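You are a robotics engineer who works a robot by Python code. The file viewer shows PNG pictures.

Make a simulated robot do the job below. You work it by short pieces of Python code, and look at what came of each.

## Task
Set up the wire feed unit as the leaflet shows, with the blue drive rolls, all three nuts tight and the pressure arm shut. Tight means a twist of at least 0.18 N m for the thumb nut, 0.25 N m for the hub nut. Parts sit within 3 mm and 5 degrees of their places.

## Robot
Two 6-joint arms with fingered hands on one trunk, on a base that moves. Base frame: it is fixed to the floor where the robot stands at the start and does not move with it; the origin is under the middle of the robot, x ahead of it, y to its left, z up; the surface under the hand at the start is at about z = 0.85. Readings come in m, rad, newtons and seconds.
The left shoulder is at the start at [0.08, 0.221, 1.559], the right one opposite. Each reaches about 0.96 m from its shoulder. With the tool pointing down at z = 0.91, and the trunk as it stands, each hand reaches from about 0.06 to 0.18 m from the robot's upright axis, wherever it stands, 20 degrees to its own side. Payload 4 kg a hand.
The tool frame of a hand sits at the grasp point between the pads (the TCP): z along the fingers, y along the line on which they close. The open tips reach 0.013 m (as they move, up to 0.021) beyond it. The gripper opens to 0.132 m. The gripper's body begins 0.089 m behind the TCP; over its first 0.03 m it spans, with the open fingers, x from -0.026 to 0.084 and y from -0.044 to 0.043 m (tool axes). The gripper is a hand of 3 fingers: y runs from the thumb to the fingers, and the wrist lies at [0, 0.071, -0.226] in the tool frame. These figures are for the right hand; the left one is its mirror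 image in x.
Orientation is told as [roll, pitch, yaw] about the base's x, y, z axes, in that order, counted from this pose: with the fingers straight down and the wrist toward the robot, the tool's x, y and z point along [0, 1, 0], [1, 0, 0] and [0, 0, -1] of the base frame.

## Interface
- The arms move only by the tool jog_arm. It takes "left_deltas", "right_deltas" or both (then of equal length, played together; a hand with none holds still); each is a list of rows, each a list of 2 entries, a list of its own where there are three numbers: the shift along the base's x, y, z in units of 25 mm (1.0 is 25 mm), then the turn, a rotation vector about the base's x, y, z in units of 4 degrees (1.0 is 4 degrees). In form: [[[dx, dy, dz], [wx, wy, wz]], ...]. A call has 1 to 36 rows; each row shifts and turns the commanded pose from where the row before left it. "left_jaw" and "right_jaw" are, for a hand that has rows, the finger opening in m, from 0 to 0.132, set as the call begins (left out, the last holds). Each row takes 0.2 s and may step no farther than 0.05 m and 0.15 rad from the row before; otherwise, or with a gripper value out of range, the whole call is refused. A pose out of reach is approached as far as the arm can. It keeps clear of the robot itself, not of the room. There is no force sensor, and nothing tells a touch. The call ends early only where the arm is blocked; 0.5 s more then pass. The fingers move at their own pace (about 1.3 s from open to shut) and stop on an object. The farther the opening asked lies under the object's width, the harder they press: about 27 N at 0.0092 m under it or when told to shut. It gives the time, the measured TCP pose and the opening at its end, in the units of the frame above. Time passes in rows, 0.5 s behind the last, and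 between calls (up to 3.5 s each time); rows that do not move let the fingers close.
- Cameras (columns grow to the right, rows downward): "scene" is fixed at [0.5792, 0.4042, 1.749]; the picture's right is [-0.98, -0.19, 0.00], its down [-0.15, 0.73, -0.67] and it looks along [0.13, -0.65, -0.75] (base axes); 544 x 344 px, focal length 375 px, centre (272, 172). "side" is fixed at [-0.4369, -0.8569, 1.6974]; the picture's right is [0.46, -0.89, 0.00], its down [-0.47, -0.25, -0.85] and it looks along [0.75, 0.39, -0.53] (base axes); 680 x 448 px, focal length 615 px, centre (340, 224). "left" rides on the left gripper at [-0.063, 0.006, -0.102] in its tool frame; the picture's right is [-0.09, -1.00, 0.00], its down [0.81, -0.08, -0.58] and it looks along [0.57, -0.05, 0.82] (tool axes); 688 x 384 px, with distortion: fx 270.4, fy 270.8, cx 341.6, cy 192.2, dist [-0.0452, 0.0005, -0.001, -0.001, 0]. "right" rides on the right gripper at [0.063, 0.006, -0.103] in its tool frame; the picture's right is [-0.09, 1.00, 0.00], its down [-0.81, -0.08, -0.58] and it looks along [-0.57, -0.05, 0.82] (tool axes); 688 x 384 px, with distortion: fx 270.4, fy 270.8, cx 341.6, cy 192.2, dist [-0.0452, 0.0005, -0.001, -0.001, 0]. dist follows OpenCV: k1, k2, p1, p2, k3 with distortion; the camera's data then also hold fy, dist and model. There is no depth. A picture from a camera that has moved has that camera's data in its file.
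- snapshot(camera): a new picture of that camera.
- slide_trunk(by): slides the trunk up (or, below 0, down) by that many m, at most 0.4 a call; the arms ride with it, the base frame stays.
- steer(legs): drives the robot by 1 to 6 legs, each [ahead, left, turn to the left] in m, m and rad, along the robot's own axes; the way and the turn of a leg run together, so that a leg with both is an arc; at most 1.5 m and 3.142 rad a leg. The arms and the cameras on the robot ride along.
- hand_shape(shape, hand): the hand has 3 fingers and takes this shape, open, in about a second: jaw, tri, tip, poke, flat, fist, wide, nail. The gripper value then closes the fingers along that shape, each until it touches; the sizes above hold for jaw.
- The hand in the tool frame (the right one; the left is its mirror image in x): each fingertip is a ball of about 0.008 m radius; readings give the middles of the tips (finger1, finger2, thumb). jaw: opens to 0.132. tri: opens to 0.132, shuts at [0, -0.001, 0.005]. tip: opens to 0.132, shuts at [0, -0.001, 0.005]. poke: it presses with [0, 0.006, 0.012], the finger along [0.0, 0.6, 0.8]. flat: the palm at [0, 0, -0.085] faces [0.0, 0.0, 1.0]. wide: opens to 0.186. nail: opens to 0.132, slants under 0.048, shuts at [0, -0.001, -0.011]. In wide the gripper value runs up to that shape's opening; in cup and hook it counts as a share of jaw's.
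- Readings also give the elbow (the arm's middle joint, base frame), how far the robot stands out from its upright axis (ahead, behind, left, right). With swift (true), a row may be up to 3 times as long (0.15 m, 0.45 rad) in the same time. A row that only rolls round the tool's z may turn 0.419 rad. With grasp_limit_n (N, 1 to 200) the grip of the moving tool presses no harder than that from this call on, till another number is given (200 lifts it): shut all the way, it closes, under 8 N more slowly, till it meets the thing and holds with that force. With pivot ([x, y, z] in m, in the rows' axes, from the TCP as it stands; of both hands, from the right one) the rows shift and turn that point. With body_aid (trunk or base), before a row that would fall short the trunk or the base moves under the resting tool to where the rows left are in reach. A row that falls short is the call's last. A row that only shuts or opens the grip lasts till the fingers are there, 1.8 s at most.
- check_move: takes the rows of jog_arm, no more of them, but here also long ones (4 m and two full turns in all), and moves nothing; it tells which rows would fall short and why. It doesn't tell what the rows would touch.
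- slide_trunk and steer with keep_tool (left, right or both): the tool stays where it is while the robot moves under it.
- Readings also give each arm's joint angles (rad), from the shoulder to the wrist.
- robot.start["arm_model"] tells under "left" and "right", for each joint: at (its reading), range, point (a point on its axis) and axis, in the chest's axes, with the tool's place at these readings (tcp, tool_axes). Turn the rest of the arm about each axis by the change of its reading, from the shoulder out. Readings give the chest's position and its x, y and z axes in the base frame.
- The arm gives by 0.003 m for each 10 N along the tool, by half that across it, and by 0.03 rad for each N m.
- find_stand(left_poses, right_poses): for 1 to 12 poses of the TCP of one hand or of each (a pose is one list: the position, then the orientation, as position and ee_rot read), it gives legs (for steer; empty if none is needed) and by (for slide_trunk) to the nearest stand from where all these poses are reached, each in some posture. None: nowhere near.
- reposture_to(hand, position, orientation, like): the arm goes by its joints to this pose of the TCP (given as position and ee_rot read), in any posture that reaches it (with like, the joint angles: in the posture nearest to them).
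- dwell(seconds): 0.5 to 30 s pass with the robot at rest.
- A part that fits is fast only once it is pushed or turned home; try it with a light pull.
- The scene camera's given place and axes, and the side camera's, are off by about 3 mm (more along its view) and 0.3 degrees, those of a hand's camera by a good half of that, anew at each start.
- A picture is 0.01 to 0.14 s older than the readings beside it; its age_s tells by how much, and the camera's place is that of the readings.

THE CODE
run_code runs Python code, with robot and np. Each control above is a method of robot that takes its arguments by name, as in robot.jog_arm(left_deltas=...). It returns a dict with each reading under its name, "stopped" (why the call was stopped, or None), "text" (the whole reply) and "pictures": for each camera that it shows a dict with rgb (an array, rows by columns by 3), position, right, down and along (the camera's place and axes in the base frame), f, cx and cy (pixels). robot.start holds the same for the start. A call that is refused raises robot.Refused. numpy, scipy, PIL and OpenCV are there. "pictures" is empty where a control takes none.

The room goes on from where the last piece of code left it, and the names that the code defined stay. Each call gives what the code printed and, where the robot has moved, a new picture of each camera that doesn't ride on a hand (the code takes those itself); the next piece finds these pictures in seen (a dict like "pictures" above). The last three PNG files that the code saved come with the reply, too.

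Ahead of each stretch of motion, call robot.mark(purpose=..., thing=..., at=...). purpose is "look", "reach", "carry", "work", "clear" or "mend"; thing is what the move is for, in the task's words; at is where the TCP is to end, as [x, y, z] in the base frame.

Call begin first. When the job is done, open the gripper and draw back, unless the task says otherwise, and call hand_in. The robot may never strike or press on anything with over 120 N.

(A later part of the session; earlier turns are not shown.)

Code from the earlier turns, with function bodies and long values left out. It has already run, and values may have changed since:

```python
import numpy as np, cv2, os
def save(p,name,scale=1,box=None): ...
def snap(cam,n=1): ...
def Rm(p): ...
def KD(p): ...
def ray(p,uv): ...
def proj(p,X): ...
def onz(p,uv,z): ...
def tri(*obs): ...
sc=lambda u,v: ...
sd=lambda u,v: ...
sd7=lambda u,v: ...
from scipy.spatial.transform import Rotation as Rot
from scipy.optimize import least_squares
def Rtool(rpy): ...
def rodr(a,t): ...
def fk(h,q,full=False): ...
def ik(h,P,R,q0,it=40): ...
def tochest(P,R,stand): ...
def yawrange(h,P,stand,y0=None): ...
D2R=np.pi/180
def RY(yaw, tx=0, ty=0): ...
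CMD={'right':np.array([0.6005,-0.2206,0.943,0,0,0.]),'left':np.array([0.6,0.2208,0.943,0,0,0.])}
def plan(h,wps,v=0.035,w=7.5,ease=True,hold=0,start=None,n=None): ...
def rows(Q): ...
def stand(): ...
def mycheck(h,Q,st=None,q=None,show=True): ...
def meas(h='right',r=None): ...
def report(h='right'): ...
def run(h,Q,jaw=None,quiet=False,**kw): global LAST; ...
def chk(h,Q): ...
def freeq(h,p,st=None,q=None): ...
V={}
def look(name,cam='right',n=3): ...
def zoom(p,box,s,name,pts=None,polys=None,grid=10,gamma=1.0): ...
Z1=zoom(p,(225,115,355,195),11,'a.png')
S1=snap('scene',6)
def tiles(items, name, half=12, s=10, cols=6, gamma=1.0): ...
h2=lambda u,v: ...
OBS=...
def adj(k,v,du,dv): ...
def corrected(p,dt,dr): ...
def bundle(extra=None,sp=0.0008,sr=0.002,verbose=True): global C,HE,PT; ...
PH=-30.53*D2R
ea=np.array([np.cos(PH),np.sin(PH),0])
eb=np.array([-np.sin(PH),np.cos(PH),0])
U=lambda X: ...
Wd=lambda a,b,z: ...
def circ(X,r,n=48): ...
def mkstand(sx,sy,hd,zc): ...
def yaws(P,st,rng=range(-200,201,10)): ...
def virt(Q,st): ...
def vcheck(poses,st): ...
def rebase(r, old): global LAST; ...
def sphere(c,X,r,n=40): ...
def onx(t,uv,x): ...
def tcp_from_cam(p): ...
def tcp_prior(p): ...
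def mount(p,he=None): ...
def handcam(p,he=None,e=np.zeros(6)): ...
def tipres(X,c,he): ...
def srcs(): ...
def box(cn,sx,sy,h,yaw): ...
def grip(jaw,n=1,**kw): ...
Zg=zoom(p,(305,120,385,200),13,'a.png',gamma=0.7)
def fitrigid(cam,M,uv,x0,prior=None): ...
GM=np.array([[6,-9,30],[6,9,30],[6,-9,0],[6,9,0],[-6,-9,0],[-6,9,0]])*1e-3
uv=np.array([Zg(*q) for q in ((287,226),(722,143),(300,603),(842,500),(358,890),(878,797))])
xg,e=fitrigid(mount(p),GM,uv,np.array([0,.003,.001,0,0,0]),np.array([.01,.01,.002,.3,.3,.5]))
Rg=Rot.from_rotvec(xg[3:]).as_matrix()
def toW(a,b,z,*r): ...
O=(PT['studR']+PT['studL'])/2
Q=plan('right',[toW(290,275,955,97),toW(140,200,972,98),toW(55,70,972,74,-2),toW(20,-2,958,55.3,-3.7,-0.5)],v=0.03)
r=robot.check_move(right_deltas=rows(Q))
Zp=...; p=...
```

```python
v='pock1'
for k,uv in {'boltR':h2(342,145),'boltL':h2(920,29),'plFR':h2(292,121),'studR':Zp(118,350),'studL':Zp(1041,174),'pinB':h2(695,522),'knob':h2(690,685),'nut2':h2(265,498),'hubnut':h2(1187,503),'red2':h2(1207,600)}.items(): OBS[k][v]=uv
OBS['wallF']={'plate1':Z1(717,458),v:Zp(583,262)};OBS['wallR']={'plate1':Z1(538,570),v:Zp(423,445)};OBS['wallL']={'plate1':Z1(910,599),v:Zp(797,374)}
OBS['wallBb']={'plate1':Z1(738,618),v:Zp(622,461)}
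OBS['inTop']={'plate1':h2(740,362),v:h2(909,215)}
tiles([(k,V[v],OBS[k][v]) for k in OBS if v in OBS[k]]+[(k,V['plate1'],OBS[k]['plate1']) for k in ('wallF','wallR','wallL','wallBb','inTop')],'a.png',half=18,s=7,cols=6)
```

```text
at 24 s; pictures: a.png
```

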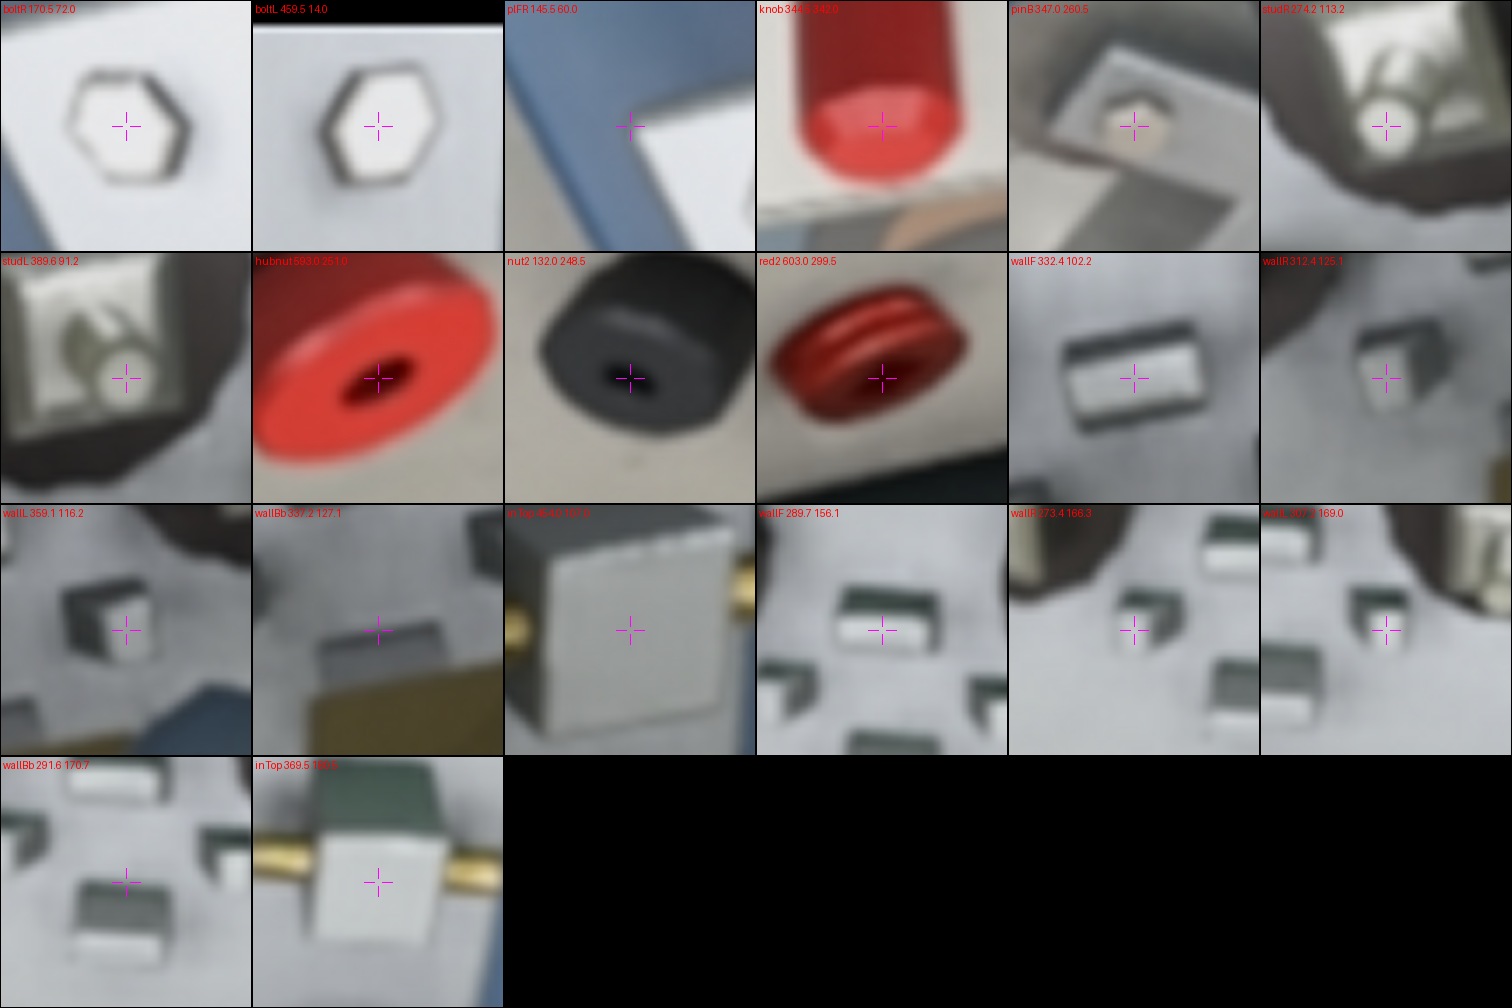

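```python
adj('boltR',v,-.3,.5);adj('boltL',v,.9,0);adj('knob',v,0,1.2);adj('pinB',v,.4,.5);adj('hubnut',v,0,.5);adj('nut2',v,0,.2);adj('inTop',v,1.3,1);adj('inTop','plate1',0,.4);adj('plFR',v,0,-.3);adj('wallF',v,0,.3)
del OBS['red2'][v]
bundle(tipres,verbose=False);srcs()
def setframe():
    global O,PH,ea,eb
    O=(PT['studR']+PT['studL'])/2;O[2]=0;d=PT['boltL']-PT['boltR'];PH=np.arctan2(d[1],d[0])-np.pi/2
    ea=np.array([np.cos(PH),np.sin(PH),0]);eb=np.array([-np.sin(PH),np.cos(PH),0]);print('O',O,'PH',PH/D2R)
setframe()
for k in ('studL','studR','boltL','boltR','plFR','plFL','wallF','wallR','wallL','wallBb','inTop','hub','knob','pivot','pinA','pinB','nut2','nut1'): print(k,U(PT[k]).round(1),{w:round(float(np.linalg.norm(proj(C[w],PT[k])-uv)),1) for w,uv in OBS[k].items()})
c=C[v];zp=(PT['plFR'][2]+PT['plFL'][2])/2
for q in ((518,322),(665,295),(553,474),(692,452),(497,425),(485,380),(722,330),(728,385)): print(q,U(onz(c,Zp(*q),zp)).round(1))
Zg=zoom(p,(305,120,385,200),13,'a.png',gamma=0.6)
```

```text
HE mm [-1.58  0.15  1.68] deg [-0.06 -0.05  0.16] sd [0.6  0.41 0.96] [0.09 0.1  0.09] cost 32.1
guide0 [-0.3  0.1 -0.3] [-0.01  0.03  0.03]
guide1 [ 0.  -0.2  0.1] [-0.    0.01 -0.  ]
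plate1 [ 0.1 -0.4 -0.2] [-0.    0.03  0.03]
pock1 [0.1 0.4 0.2] [-0.05 -0.03 -0.05]
scene [-3.2  3.8 -0.4] [0.15 0.13 0.07]
side [ 0.8 -1.5  1.3] [-0.02  0.1  -0.17]
standA [0.1 0.7 0.2] [ 0.05 -0.04 -0.05]
start [ 0.1 -0.7 -0. ] [ 0.02 -0.02 -0.02]
guide0 tcp [-0.  -0.4  0.4] [-0.01 -0.01 -0.03] cam [0.6 0.3 0.2] [ 0.03 -0.04 -0.02] cmd [-1.1  0.   0.2] [-0.13 -0.01 -0.04]
guide1 tcp [-0.5  0.7  0.5] [ 0.04 -0.01 -0.03] cam [ 0.5 -0.4 -0.6] [-0.04 -0.    0.03] cmd [-0.7 -0.6 -0. ] [-0.08  0.1  -0.03]
plate1 tcp [0.7 0.  0.2] [-0.04 -0.05  0.02] cam [-0.9  0.8  0.2] [ 0.04 -0.02 -0.07] cmd [ 1.   0.3 -1.9] [-0.06 -0.28  0.18]
pock1 tcp [-0.   0.2  0.2] [0.01 0.07 0.06] cam [-0.1 -1.  -0.6] [ 0.09 -0.01  0.04] cmd [-0.4 -0.5  0.4] [ 0.04  0.06 -0.11]
standA tcp [-0.7 -0.7  0.1] [-0.03  0.06  0.04] cam [ 0.5 -0.8 -0.5] [-0.08  0.02  0.07] cmd [-0.7 -0.7  0.1] [-0.14 -0.01  0.04]
start tcp [0.3 0.9 0.4] [ 0.    0.07 -0.02] cam [-0.4  0.5 -0.4] [-0.04 -0.02  0.06]
O [ 0.4745 -0.4808  0.    ] PH -30.45588087169477
studL [  0.1  30.  919. ] {'plate1': 0.3, 'side': 0.6, 'start': 0.3, 'pock1': 0.0}
studR [ -0.1 -30.  919.7] {'plate1': 0.5, 'side': 0.3, 'pock1': 0.3}
boltL [-25.9  76.8 891. ] {'plate1': 0.2, 'side': 0.1, 'start': 0.2, 'scene': 0.3, 'pock1': 0.0}
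boltR [-25.9 -87.2 891.1] {'plate1': 0.1, 'side': 0.3, 'pock1': 0.1}
plFR [-34.6 -99.4 887.6] {'plate1': 0.2, 'side': 0.1, 'pock1': 0.2}
plFL [-35.1  89.1 887.9] {'plate1': 0.0, 'side': 0.1, 'start': 0.1, 'scene': 0.4}
wallF [  7.1  -0.2 896.8] {'plate1': 0.1, 'pock1': 0.1}
wallR [ 19.1 -15.1 895.3] {'plate1': 0.0, 'pock1': 0.0}
wallL [ 19.   14.6 895.7] {'plate1': 0.2, 'pock1': 0.1}
wallBb [ 25.9  -0.1 889.3] {'plate1': 0.0, 'pock1': 0.0}
inTop [ 19.4  69.3 908.4] {'plate1': 0.6, 'pock1': 0.4}
hub [ 18.9 214.8 970.3] {'side': 0.1, 'start': 0.1, 'scene': 0.5}
knob [181.  -25.2 953. ] {'plate1': 0.2, 'side': 0.4, 'scene': 0.4, 'pock1': 0.1}
pivot [ 60.6  70.9 916.6] {'plate1': 0.3, 'side': 0.7, 'start': 0.3}
pinA [ 77.8  27.1 917.6] {'plate1': 0.2, 'side': 0.3, 'start': 0.2}
pinB [123.8 -11.1 917.7] {'plate1': 0.5, 'side': 0.5, 'pock1': 0.2}
nut2 [ 117.7 -220.9  866.4] {'plate1': 0.2, 'side': 0.4, 'pock1': 0.0}
nut1 [333.9 254.7 866.3] {'plate1': 0.2, 'start': 0.3, 'scene': 0.7, 'standA': 0.0, 'guide1': 0.1, 'guide0': 0.1}
(518, 322) [ 13.5  -6.2 887.8]
(665, 295) [ 13.5   5.6 887.8]
(553, 474) [ 26.5  -6.  887.8]
(692, 452) [ 26.8   5.6 887.8]
(497, 425) [ 21.5  -9.6 887.8]
(485, 380) [ 17.6  -9.8 887.8]
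(722, 330) [ 17.2   9.6 887.8]
(728, 385) [ 21.7   9.4 887.8]
at 24 s; pictures: a.png
```

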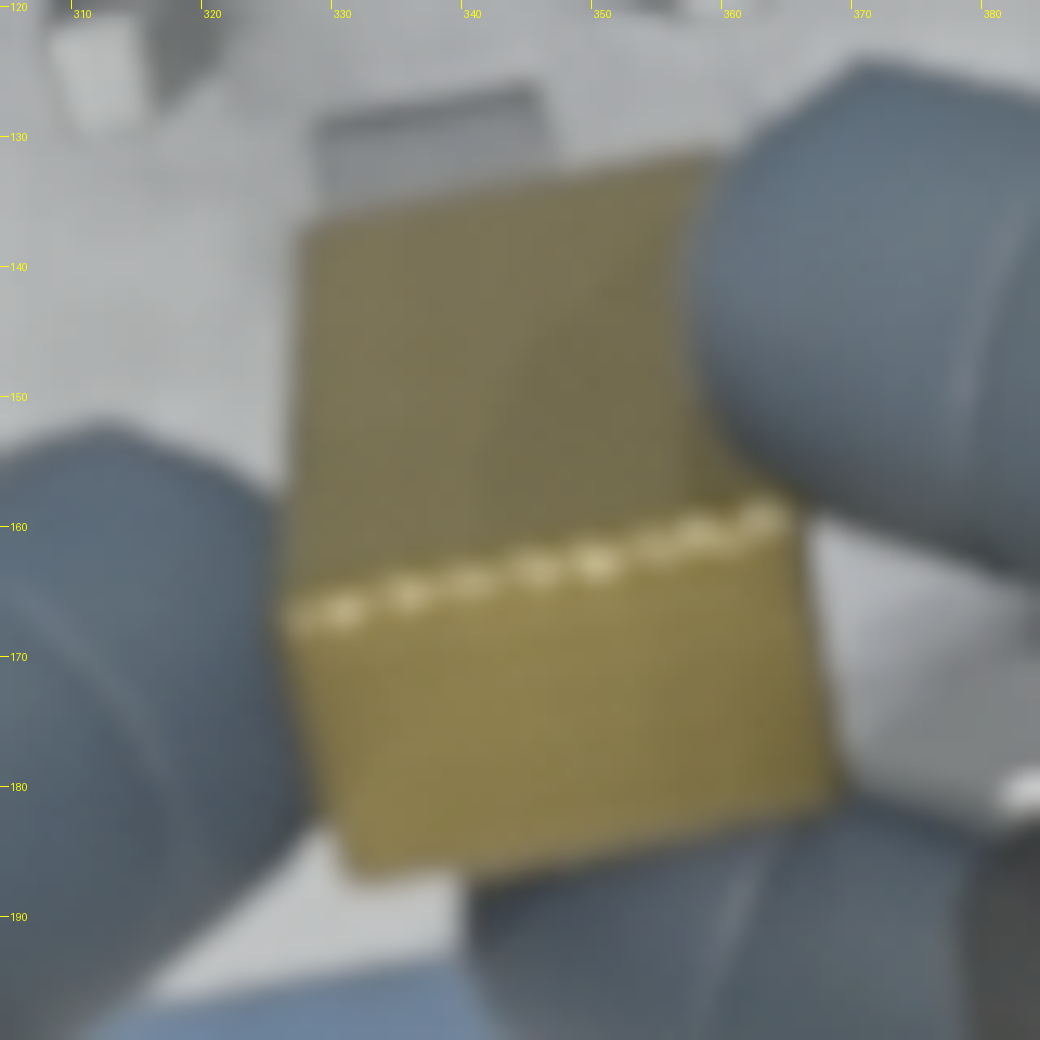

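```python
uv=np.array([Zg(*q) for q in ((298,228),(733,146),(272,610),(808,505),(338,890),(848,802))])
xg,e=fitrigid(mount(p),GM,uv,np.array([0,.003,.001,0,0,0]),np.array([.01,.01,.002,.3,.3,.5]));print(xg[:3]*1e3,xg[3:]/D2R,e)
Rg=Rot.from_rotvec(xg[3:]).as_matrix();foot=xg[:3]+Rg@[0,0,.03];print('foot',foot*1e3)
def params(R,yaw0):
    s=least_squares(lambda x:Rot.from_matrix(RY(*x)@R.T).as_rotvec(),[yaw0,0,0]);return s.x
def cmd_for(point_tool,target,Rtrue,view,yaw0):
    # command that puts a tool point on the target, with the pose error seen in that view taken out
    P,R=C[view]['pose'];cm=V[view]['cmd'];dP=P-cm[:3];dR=R@RY(*cm[3:]).T
    return np.r_[np.array(target)-Rtrue@point_tool-dP,params(dR.T@Rtrue,yaw0)]
Rt=RY(PH/D2R+90)@Rg.T
c1=cmd_for(foot,Wd(19.7,-0.1,899),Rt,'pock1',55);print(c1,CMD['right'])
c0=c1.copy();c0[2]+=0.012
Q=plan('right',[c0,c1],v=0.01,w=2,hold=1)
run('right',Q)
p=look('pock2',n=5);save(p,'a.png',2)
Zp=zoom(p,(260,90,440,220),8,'b.png',polys=[proj(mount(p),(GM@Rg.T+xg[:3])[[2,0,1,3,2,4,5,3]])],gamma=0.7)
```

```text
[-0.7633  3.0669  1.624 ] [ 0.8654  0.5591 -5.4315] 0.6303694234387365
foot [-0.4925  2.6006 31.6192]
[ 0.4886 -0.4934  0.931  54.0099 -0.8906 -0.4441] [ 0.4909 -0.4924  0.958  55.3    -3.7    -0.5   ]
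t 25.8 stopped None | cmd [ 0.4886 -0.4934  0.931  54.0099 -0.8906 -0.4441] 
  err mm [ 1.2  1.4 -0.6] deg [-0.    0.05  0.19] open 0.0074 chest [0.1864, -0.002, 1.3995] 
  q [1.508, -0.079, 0.0, 2.168, -0.628, -1.74, -2.187] tips [[0.012, 0.0158, 0.0055], [-0.0121, 0.0065, 0.0039], [-0.0004, -0.0121, 0.005]]
at 26 s; pictures: scene, side, a.png, b.png
```

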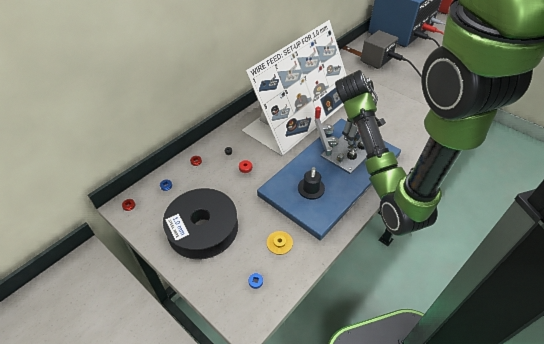

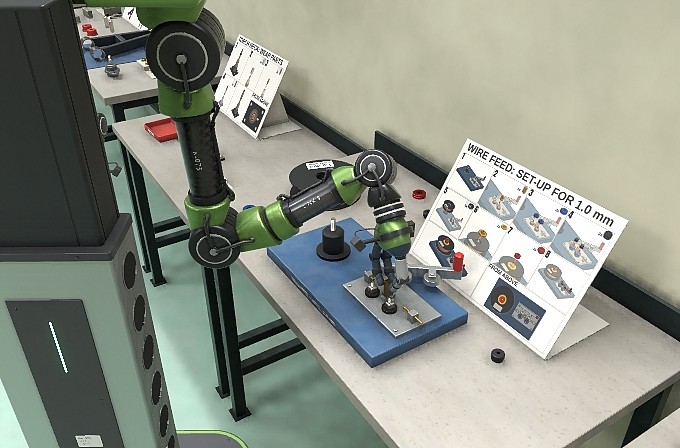

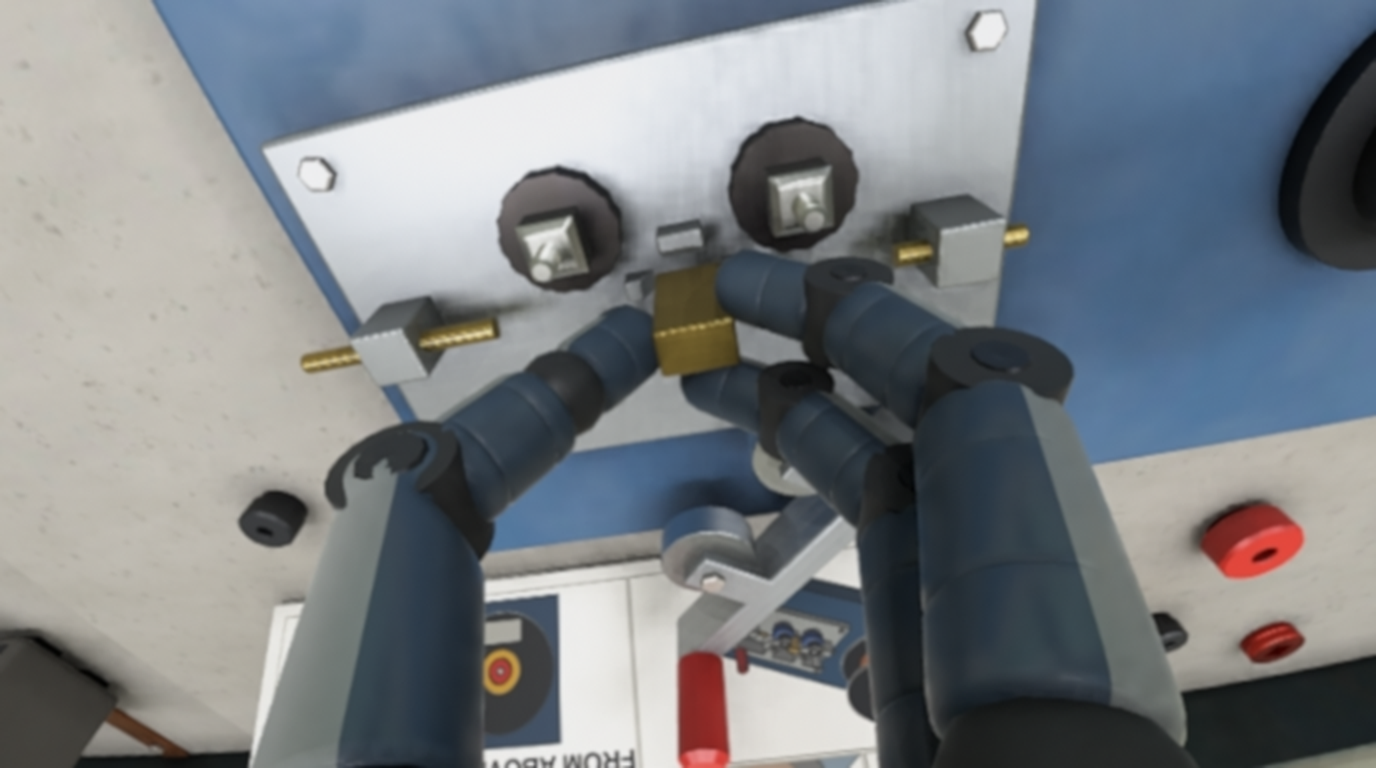

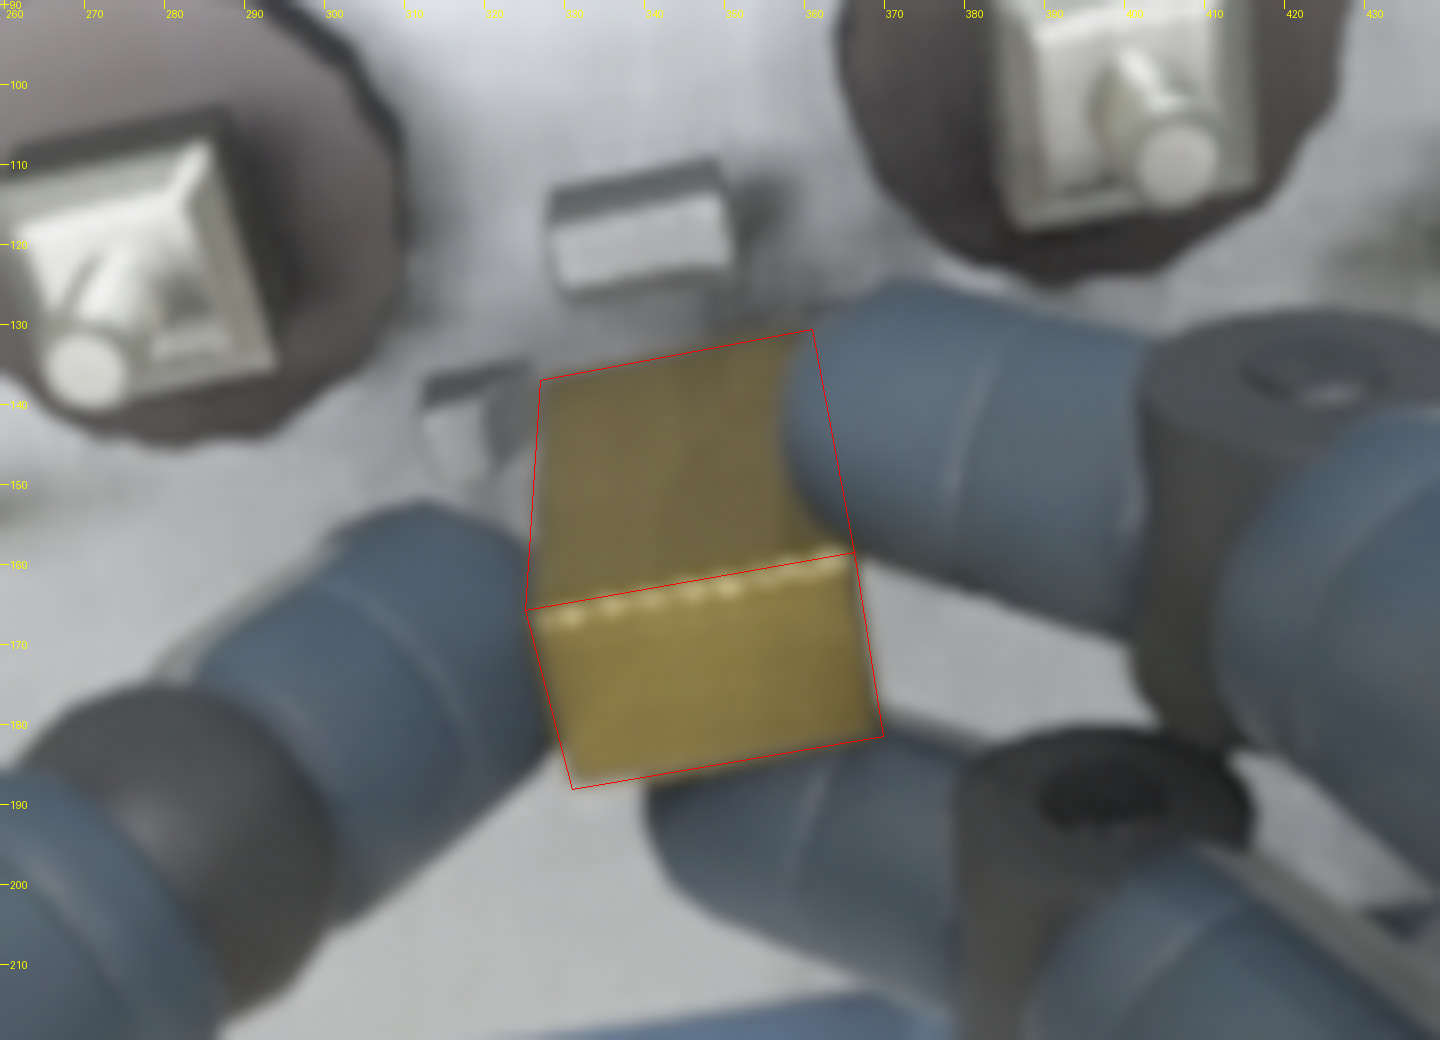

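```python
def gray(p): return cv2.cvtColor(np.asarray(p['rgb']).astype(np.uint8),cv2.COLOR_RGB2GRAY).astype(np.float32)
def patch(c,g,X,half,step):
    t=np.arange(-half,half+step/2,step);A,B=np.meshgrid(t,t)
    uv=proj(c,X+np.c_[A.ravel(),B.ravel(),0*A.ravel()]).astype(np.float32).reshape(len(t),len(t),2)
    return cv2.remap(g,uv[...,0],uv[...,1],cv2.INTER_CUBIC,borderMode=cv2.BORDER_REPLICATE)
def track(k,ref,c,g,half=0.0045,srch=0.003,step=0.0002):
    Xr=onz(C[ref],OBS[k][ref],PT[k][2])
    T=patch(C[ref],gray(V[ref]),Xr,half,step);I=patch(c,g,PT[k],half+srch,step)
    m=cv2.matchTemplate(I,T,cv2.TM_CCOEFF_NORMED);_,s,_,(i,j)=cv2.minMaxLoc(m);n=(m.shape[0]-1)/2
    return proj(c,PT[k]+np.array([i-n,j-n,0])*step),s
HALF={'studL':0.0028,'studR':0.0028,'inTop':0.011,'wallF':0.007,'knob':0.009}
def localize(v,ref,keys=None,thr=0.75,show=None,add=False):
    p=V[v];c=handcam(p);g=gray(p);ob={}
    for k in keys or [k for k in OBS if ref in OBS[k]]:
        uv=proj(c,PT[k])
        if not(8<uv[0]<680 and 8<uv[1]<376): continue
        rf=ref if isinstance(ref,str) else [r_ for r_ in ref if r_ in OBS[k]][0]
        uv,s=track(k,rf,c,g,half=HALF.get(k,0.0055))
        if s>thr: ob[k]=(uv,s)
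    X=np.array([PT[k] for k in ob]);uv=np.array([ob[k][0] for k in ob])
    f=lambda e:np.r_[((np.atleast_2d(proj(handcam(p,None,e),X))-uv)/0.35).ravel(),e[:3]/0.001,e[3:]/0.002]
    s=least_squares(f,np.zeros(6),loss='cauchy',f_scale=2,x_scale=0.001);C[v]=handcam(p,None,s.x)
    rs={k:float(np.linalg.norm(proj(C[v],PT[k])-ob[k][0])) for k in ob}
    print(v,{k:(round(ob[k][1],2),round(rs[k],1)) for k in ob})
    P,R=C[v]['pose'];print('  true-cmd mm',((P-p['cmd'][:3])*1e3).round(1),'deg',(Rot.from_matrix(R@RY(*p['cmd'][3:]).T).as_rotvec()/D2R).round(2),'corr',(s.x[:3]*1e3).round(1))
    if add:
        for k in ob:
            if rs[k]<1.2: OBS[k][v]=tuple(ob[k][0])
    if show: tiles([(k,p,ob[k][0]) for k in ob],show,half=18,s=6)
    return P,R
P,R=localize('pock2','pock1',['boltL','boltR','plFR','studL','studR','wallF','inTop','pinB','nut2','hubnut'],show='a.png',add=True)
print('foot',U(P+R@foot).round(1),'top',U(P+R@xg[:3]).round(1),'long dir',np.degrees(np.arctan2(*(R@Rg[:,1])[[1,0]])))
```

```text
pock2 {'boltL': (0.98, 0.6), 'boltR': (0.98, 0.2), 'plFR': (0.98, 0.2), 'studL': (0.88, 0.6), 'studR': (0.97, 0.2), 'wallF': (0.8, 0.2), 'inTop': (0.96, 0.2), 'pinB': (0.98, 0.3), 'nut2': (0.99, 0.2), 'hubnut': (0.98, 0.3)}
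  true-cmd mm [ 1.4  0.9 -0.4] deg [0.06 0.1  0.23] corr [-0.2 -1.  -0.2]
foot [ 20.3   0.7 899. ] top [ 20.4   0.7 929. ] long dir 59.67224933307794
at 26 s; pictures: a.png
```

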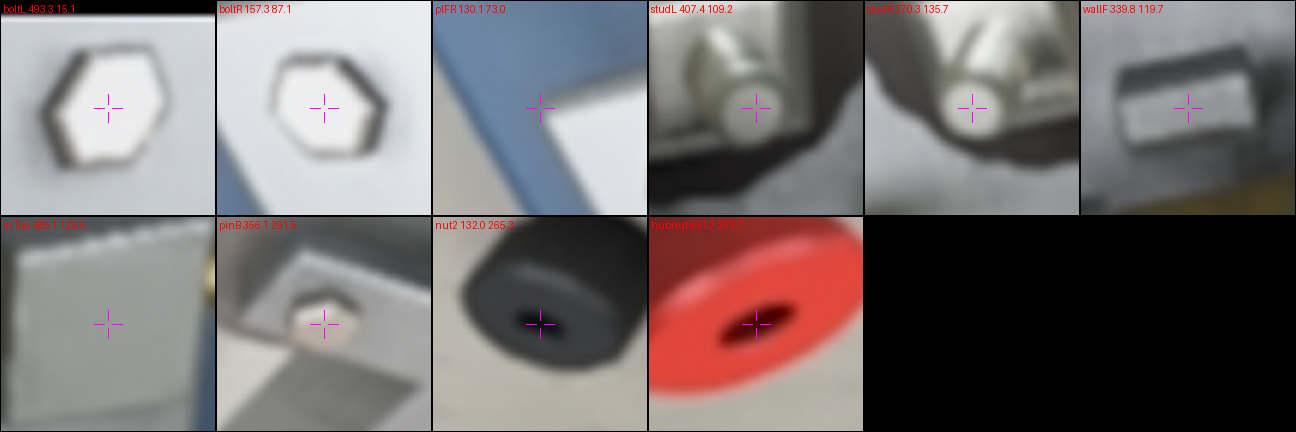

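```python
OBS['studL']['pock2']=Zp(1177,166);OBS['studR']['pock2']=Zp(86,372)
c0=CMD['right'].copy();c0[:3]+=Wd(-0.6,-0.7,-2)-O;c1=c0.copy();c1[2]-=0.009
run('right',plan('right',[c0,c1],v=0.004,hold=1))
p=look('pock3',n=4)
P,R=localize('pock3','pock2',['boltL','boltR','plFR','studL','studR','wallF','inTop','pinB','nut2','hubnut'])
print('foot',U(P+R@foot).round(1))
Zp=zoom(p,(260,90,440,220),8,'b.png',polys=[proj(mount(p),(GM@Rg.T+xg[:3])[[2,0,1,3,2,4,5,3]])],gamma=0.7)
```

```text
t 26.9 stopped None | cmd [ 0.4877 -0.4937  0.92   54.0099 -0.8906 -0.4441] 
  err mm [ 1.9  2.2 -0.2] deg [-0.05  0.09  0.19] open 0.0074 chest [0.1864, -0.0019, 1.3996] 
  q [1.511, -0.091, 0.0, 2.145, -0.623, -1.71, -2.169] tips [[0.012, 0.0158, 0.0055], [-0.0121, 0.0065, 0.0039], [-0.0004, -0.0121, 0.005]]
pock3 {'boltL': (0.99, 0.3), 'boltR': (0.99, 0.3), 'plFR': (0.99, 0.4), 'studL': (0.91, 1.0), 'studR': (0.9, 0.2), 'wallF': (0.94, 0.4), 'inTop': (0.96, 0.6), 'pinB': (0.99, 0.3), 'nut2': (0.99, 0.1), 'hubnut': (0.98, 0.3)}
  true-cmd mm [1.4 0.9 0. ] deg [0.02 0.1  0.24] corr [ 0.  -1.1  0.5]
foot [ 19.6   0.  888.4]
at 27 s; pictures: scene, side, b.png
```

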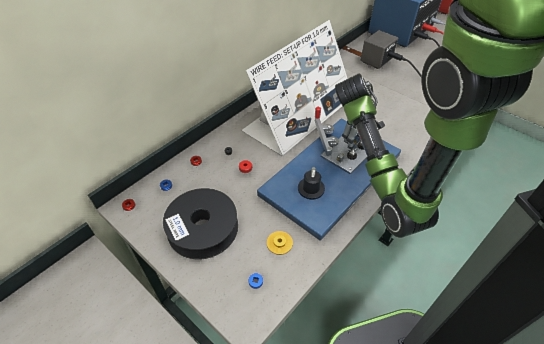

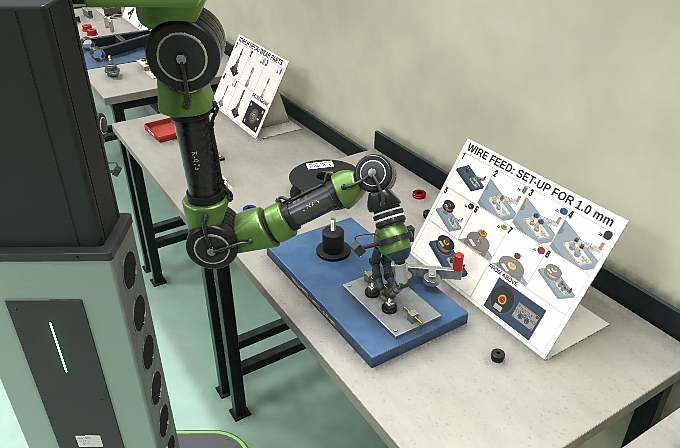

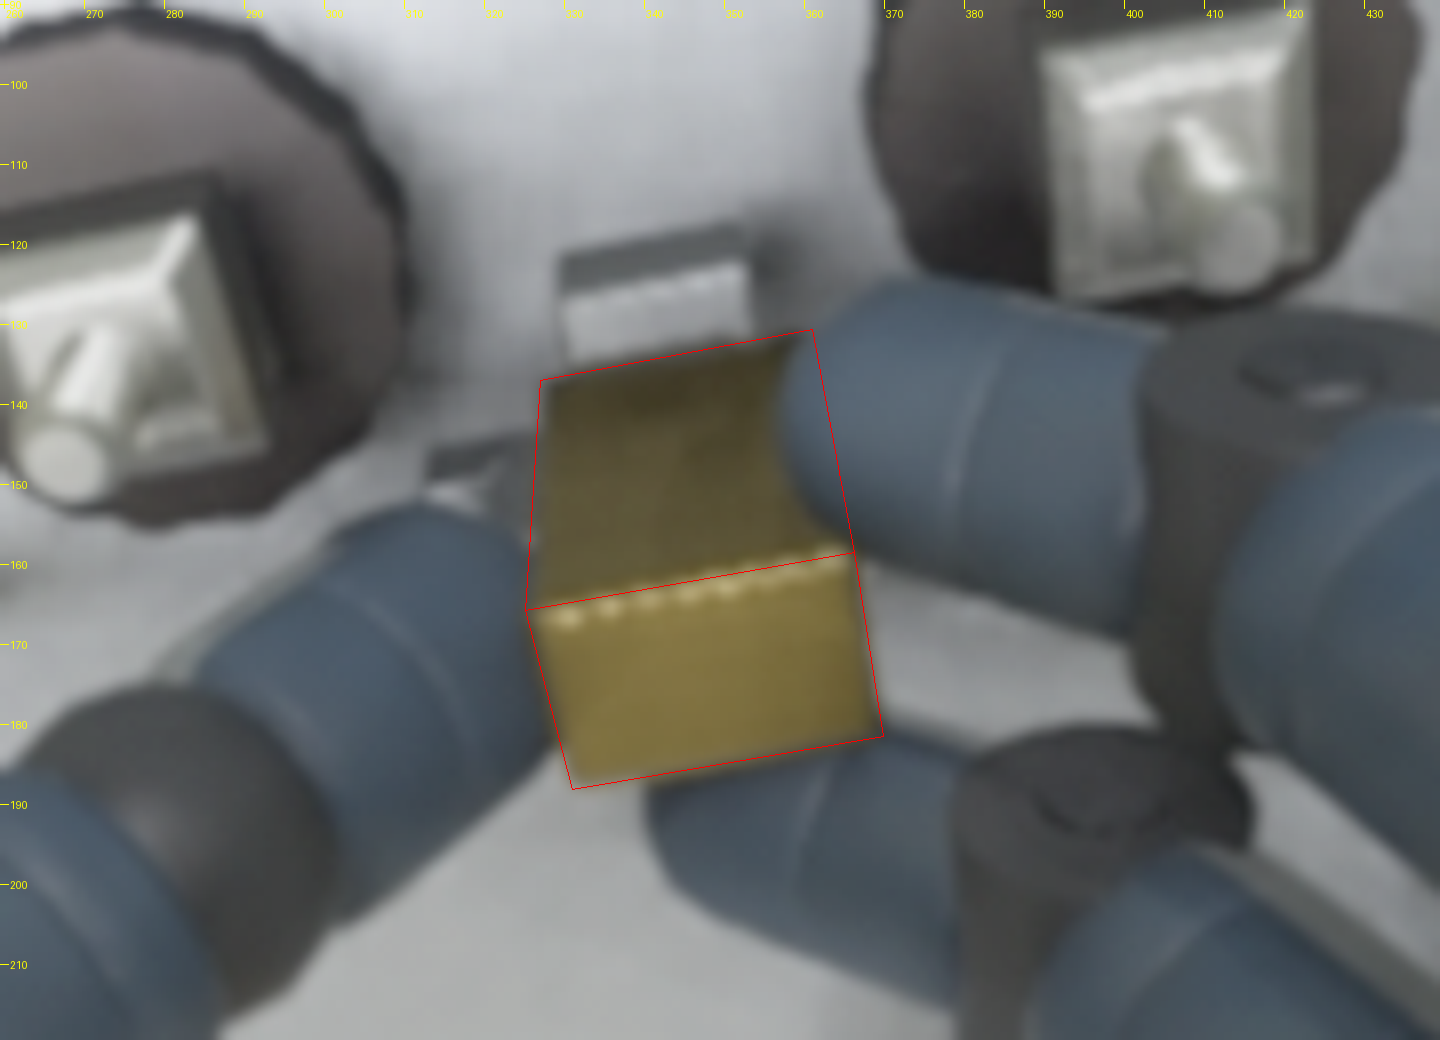

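```python
c1=CMD['right'].copy();c1[2]-=0.0012
run('right',plan('right',[c1],hold=1),quiet=True)
p=look('pock4',n=2)
robot.mark(purpose='clear',thing='brass wire guide',at=[float(x) for x in Wd(15,10,972)])
grip(0.024,quiet=True)
c1=CMD['right'].copy();c1[2]+=0.02
run('right',plan('right',[c1,toW(15,10,972,68)],v=0.02))
p=look('after_guide',n=5);save(p,'a.png',2)
P,R=localize('after_guide','pock1',['boltL','boltR','plFR','studL','studR','wallF','inTop','pinB','nut2','hubnut'],add=True)
c=C['after_guide']
Zp=zoom(p,(220,50,460,200),6,'b.png',polys=[proj(c,box(Wd(19.7,0,918),0.018,0.012,0.03,PH/D2R+90))],gamma=0.8)
```

```text
t 30.7 stopped None | cmd [ 0.4925 -0.4798  0.972  68.      0.      0.    ] 
  err mm [-0.   1.1 -1.1] deg [ 0.02  0.05 -0.16] open 0.0242 chest [0.1863, -0.0018, 1.3995] 
  q [1.494, -0.093, 0.0, 2.307, -0.555, -1.733, -2.423] tips [[0.0115, 0.0197, 0.0049], [-0.0123, 0.0197, 0.0045], [-0.0001, -0.0209, 0.0045]]
after_guide {'boltL': (0.94, 0.3), 'boltR': (0.98, 0.3), 'plFR': (1.0, 0.2), 'studL': (0.93, 0.4), 'studR': (0.99, 0.3), 'pinB': (0.97, 0.4), 'nut2': (1.0, 0.1)}
  true-cmd mm [-0.1  0.6 -1.8] deg [ 0.01 -0.08 -0.38] corr [ 0.3 -0.9 -0.7]
at 31 s; pictures: scene, side, a.png, b.png
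```

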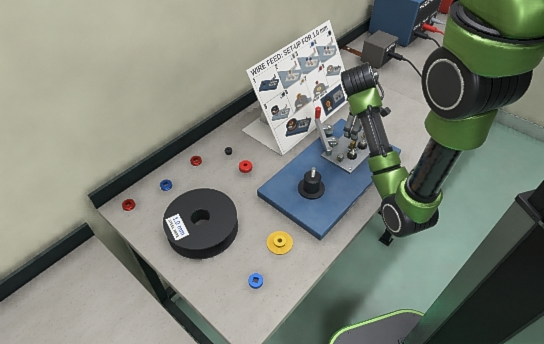

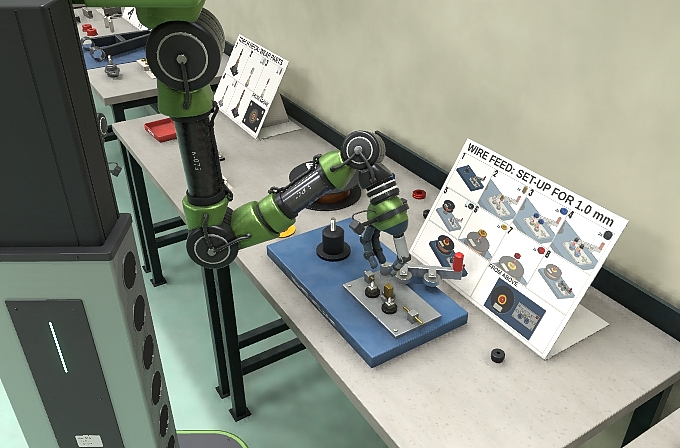

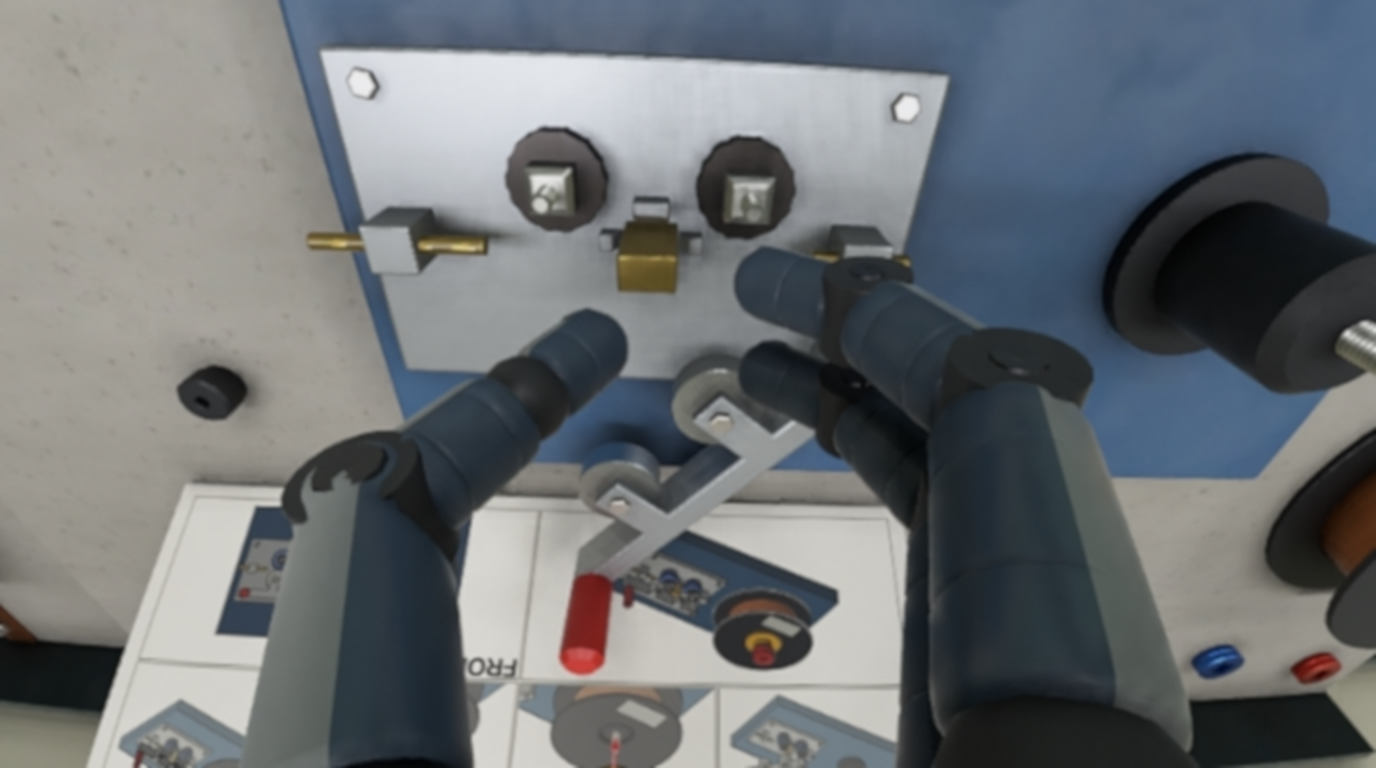

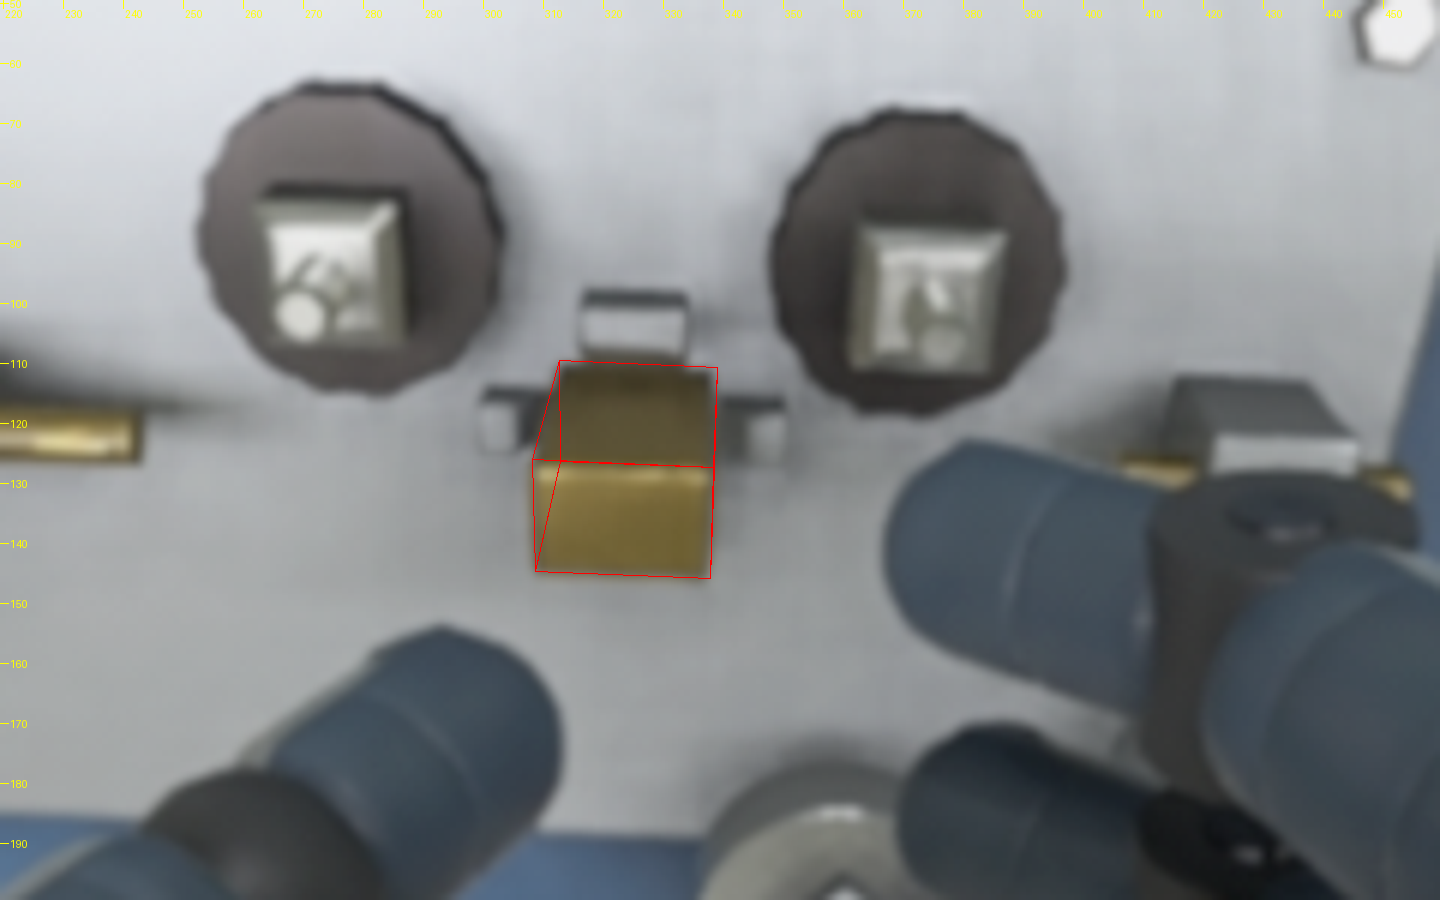

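```python
OBS['tubeOut']={'after_guide':h2(487,246),'pock2':h2(497,328),'pock1':h2(503,285),'plate1':h2(455,337)}
OBS['tubeIn']={'pock2':h2(896,256),'pock1':h2(849,217),'plate1':h2(702,354)}
OBS['plFL']['after_guide']=h2(949,75);OBS['pinA']['after_guide']=h2(720,419);OBS['knob']['after_guide']=h2(583,661);OBS['blue1']['after_guide']=h2(1219,666)
del OBS['blue1']['after_guide']
bundle(tipres,verbose=False);setframe()
for k in ('studL','studR','tubeOut','tubeIn','plFR','wallF','wallR','inTop'): print(k,U(PT[k]).round(1),{w:round(float(np.linalg.norm(proj(C[w],PT[k])-uv)),1) for w,uv in OBS[k].items()})
def sq(cn,s,yaw): return box(cn,s,s,0,yaw)[:5]
def shaftpolys(c,b,zc=894,zs=902,zt=906): return [proj(c,circ(Wd(0,b,zc),0.017)),proj(c,sq(Wd(0,b,zc),0.014,PH/D2R)),proj(c,sq(Wd(0,b,zs),0.014,PH/D2R)),proj(c,sq(Wd(0,b,zt),0.010,PH/D2R)),proj(c,circ(Wd(0,b,919.3),0.003))]
zoom(V['pock2'],(240,75,320,155),12,'a.png',polys=shaftpolys(C['pock2'],-30))
zoom(V['start'],(225,315,305,384),12,'b.png',polys=shaftpolys(C['start'],30))
for v_,k in (('guide0','blue1'),('guide1','blue1')): print(v_,proj(C[v_],PT[k]))
Zb2=zoom(S1,(243,269,268,294),36,'c.png',polys=[proj(C['scene'],circ(PT['blue2'],0.017))])
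```

```text
HE mm [-1.66  0.18  1.72] deg [-0.06 -0.03  0.21] sd [0.59 0.4  0.95] [0.08 0.1  0.09] cost 51.6
after_guide [ 0.4 -0.7 -0.2] [ 0.04 -0.07 -0.27]
guide0 [-0.3  0.1 -0.3] [-0.    0.03  0.03]
guide1 [-0.1 -0.1  0. ] [0.   0.01 0.01]
plate1 [ 0.1 -0.  -0.1] [-0.02  0.03  0.05]
pock1 [0.1 0.7 0.5] [-0.04 -0.01 -0.04]
pock2 [-0.2 -0.4 -0. ] [-0.04  0.05  0.1 ]
scene [-3.1  4.  -0.6] [0.15 0.12 0.05]
side [ 0.7 -1.1  1.3] [-0.02  0.1  -0.19]
standA [0.1 0.9 0.2] [ 0.06 -0.05 -0.04]
start [ 0.1 -0.5 -0. ] [ 0.04 -0.03 -0.01]
O [ 0.4747 -0.4806  0.    ] PH -30.46880957950883
studL [  0.1  30.1 918.9] {'plate1': 0.3, 'side': 0.6, 'start': 0.6, 'pock1': 0.2, 'pock2': 0.2, 'after_guide': 0.4}
studR [ -0.1 -30.1 919.5] {'plate1': 0.5, 'side': 0.3, 'pock1': 0.2, 'pock2': 0.1, 'after_guide': 0.2}
tubeOut [ 19.2 -53.2 902.6] {'after_guide': 0.3, 'pock2': 0.3, 'pock1': 0.4, 'plate1': 0.3}
tubeIn [ 18.   52.6 904.4] {'pock2': 0.4, 'pock1': 0.5, 'plate1': 0.2}
plFR [-34.9 -99.5 887.6] {'plate1': 0.2, 'side': 0.1, 'pock1': 0.2, 'pock2': 0.3, 'after_guide': 0.2}
wallF [  7.1  -0.  896.5] {'plate1': 0.3, 'pock1': 0.1, 'pock2': 0.2}
wallR [ 19.1 -15.1 894.9] {'plate1': 0.0, 'pock1': 0.0}
inTop [ 19.   69.3 908.9] {'plate1': 0.8, 'pock1': 0.4, 'pock2': 0.1}
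guide0 [504.624  138.6879]
guide1 [587.5143 211.2969]
at 31 s; pictures: a.png, b.png, c.png
```

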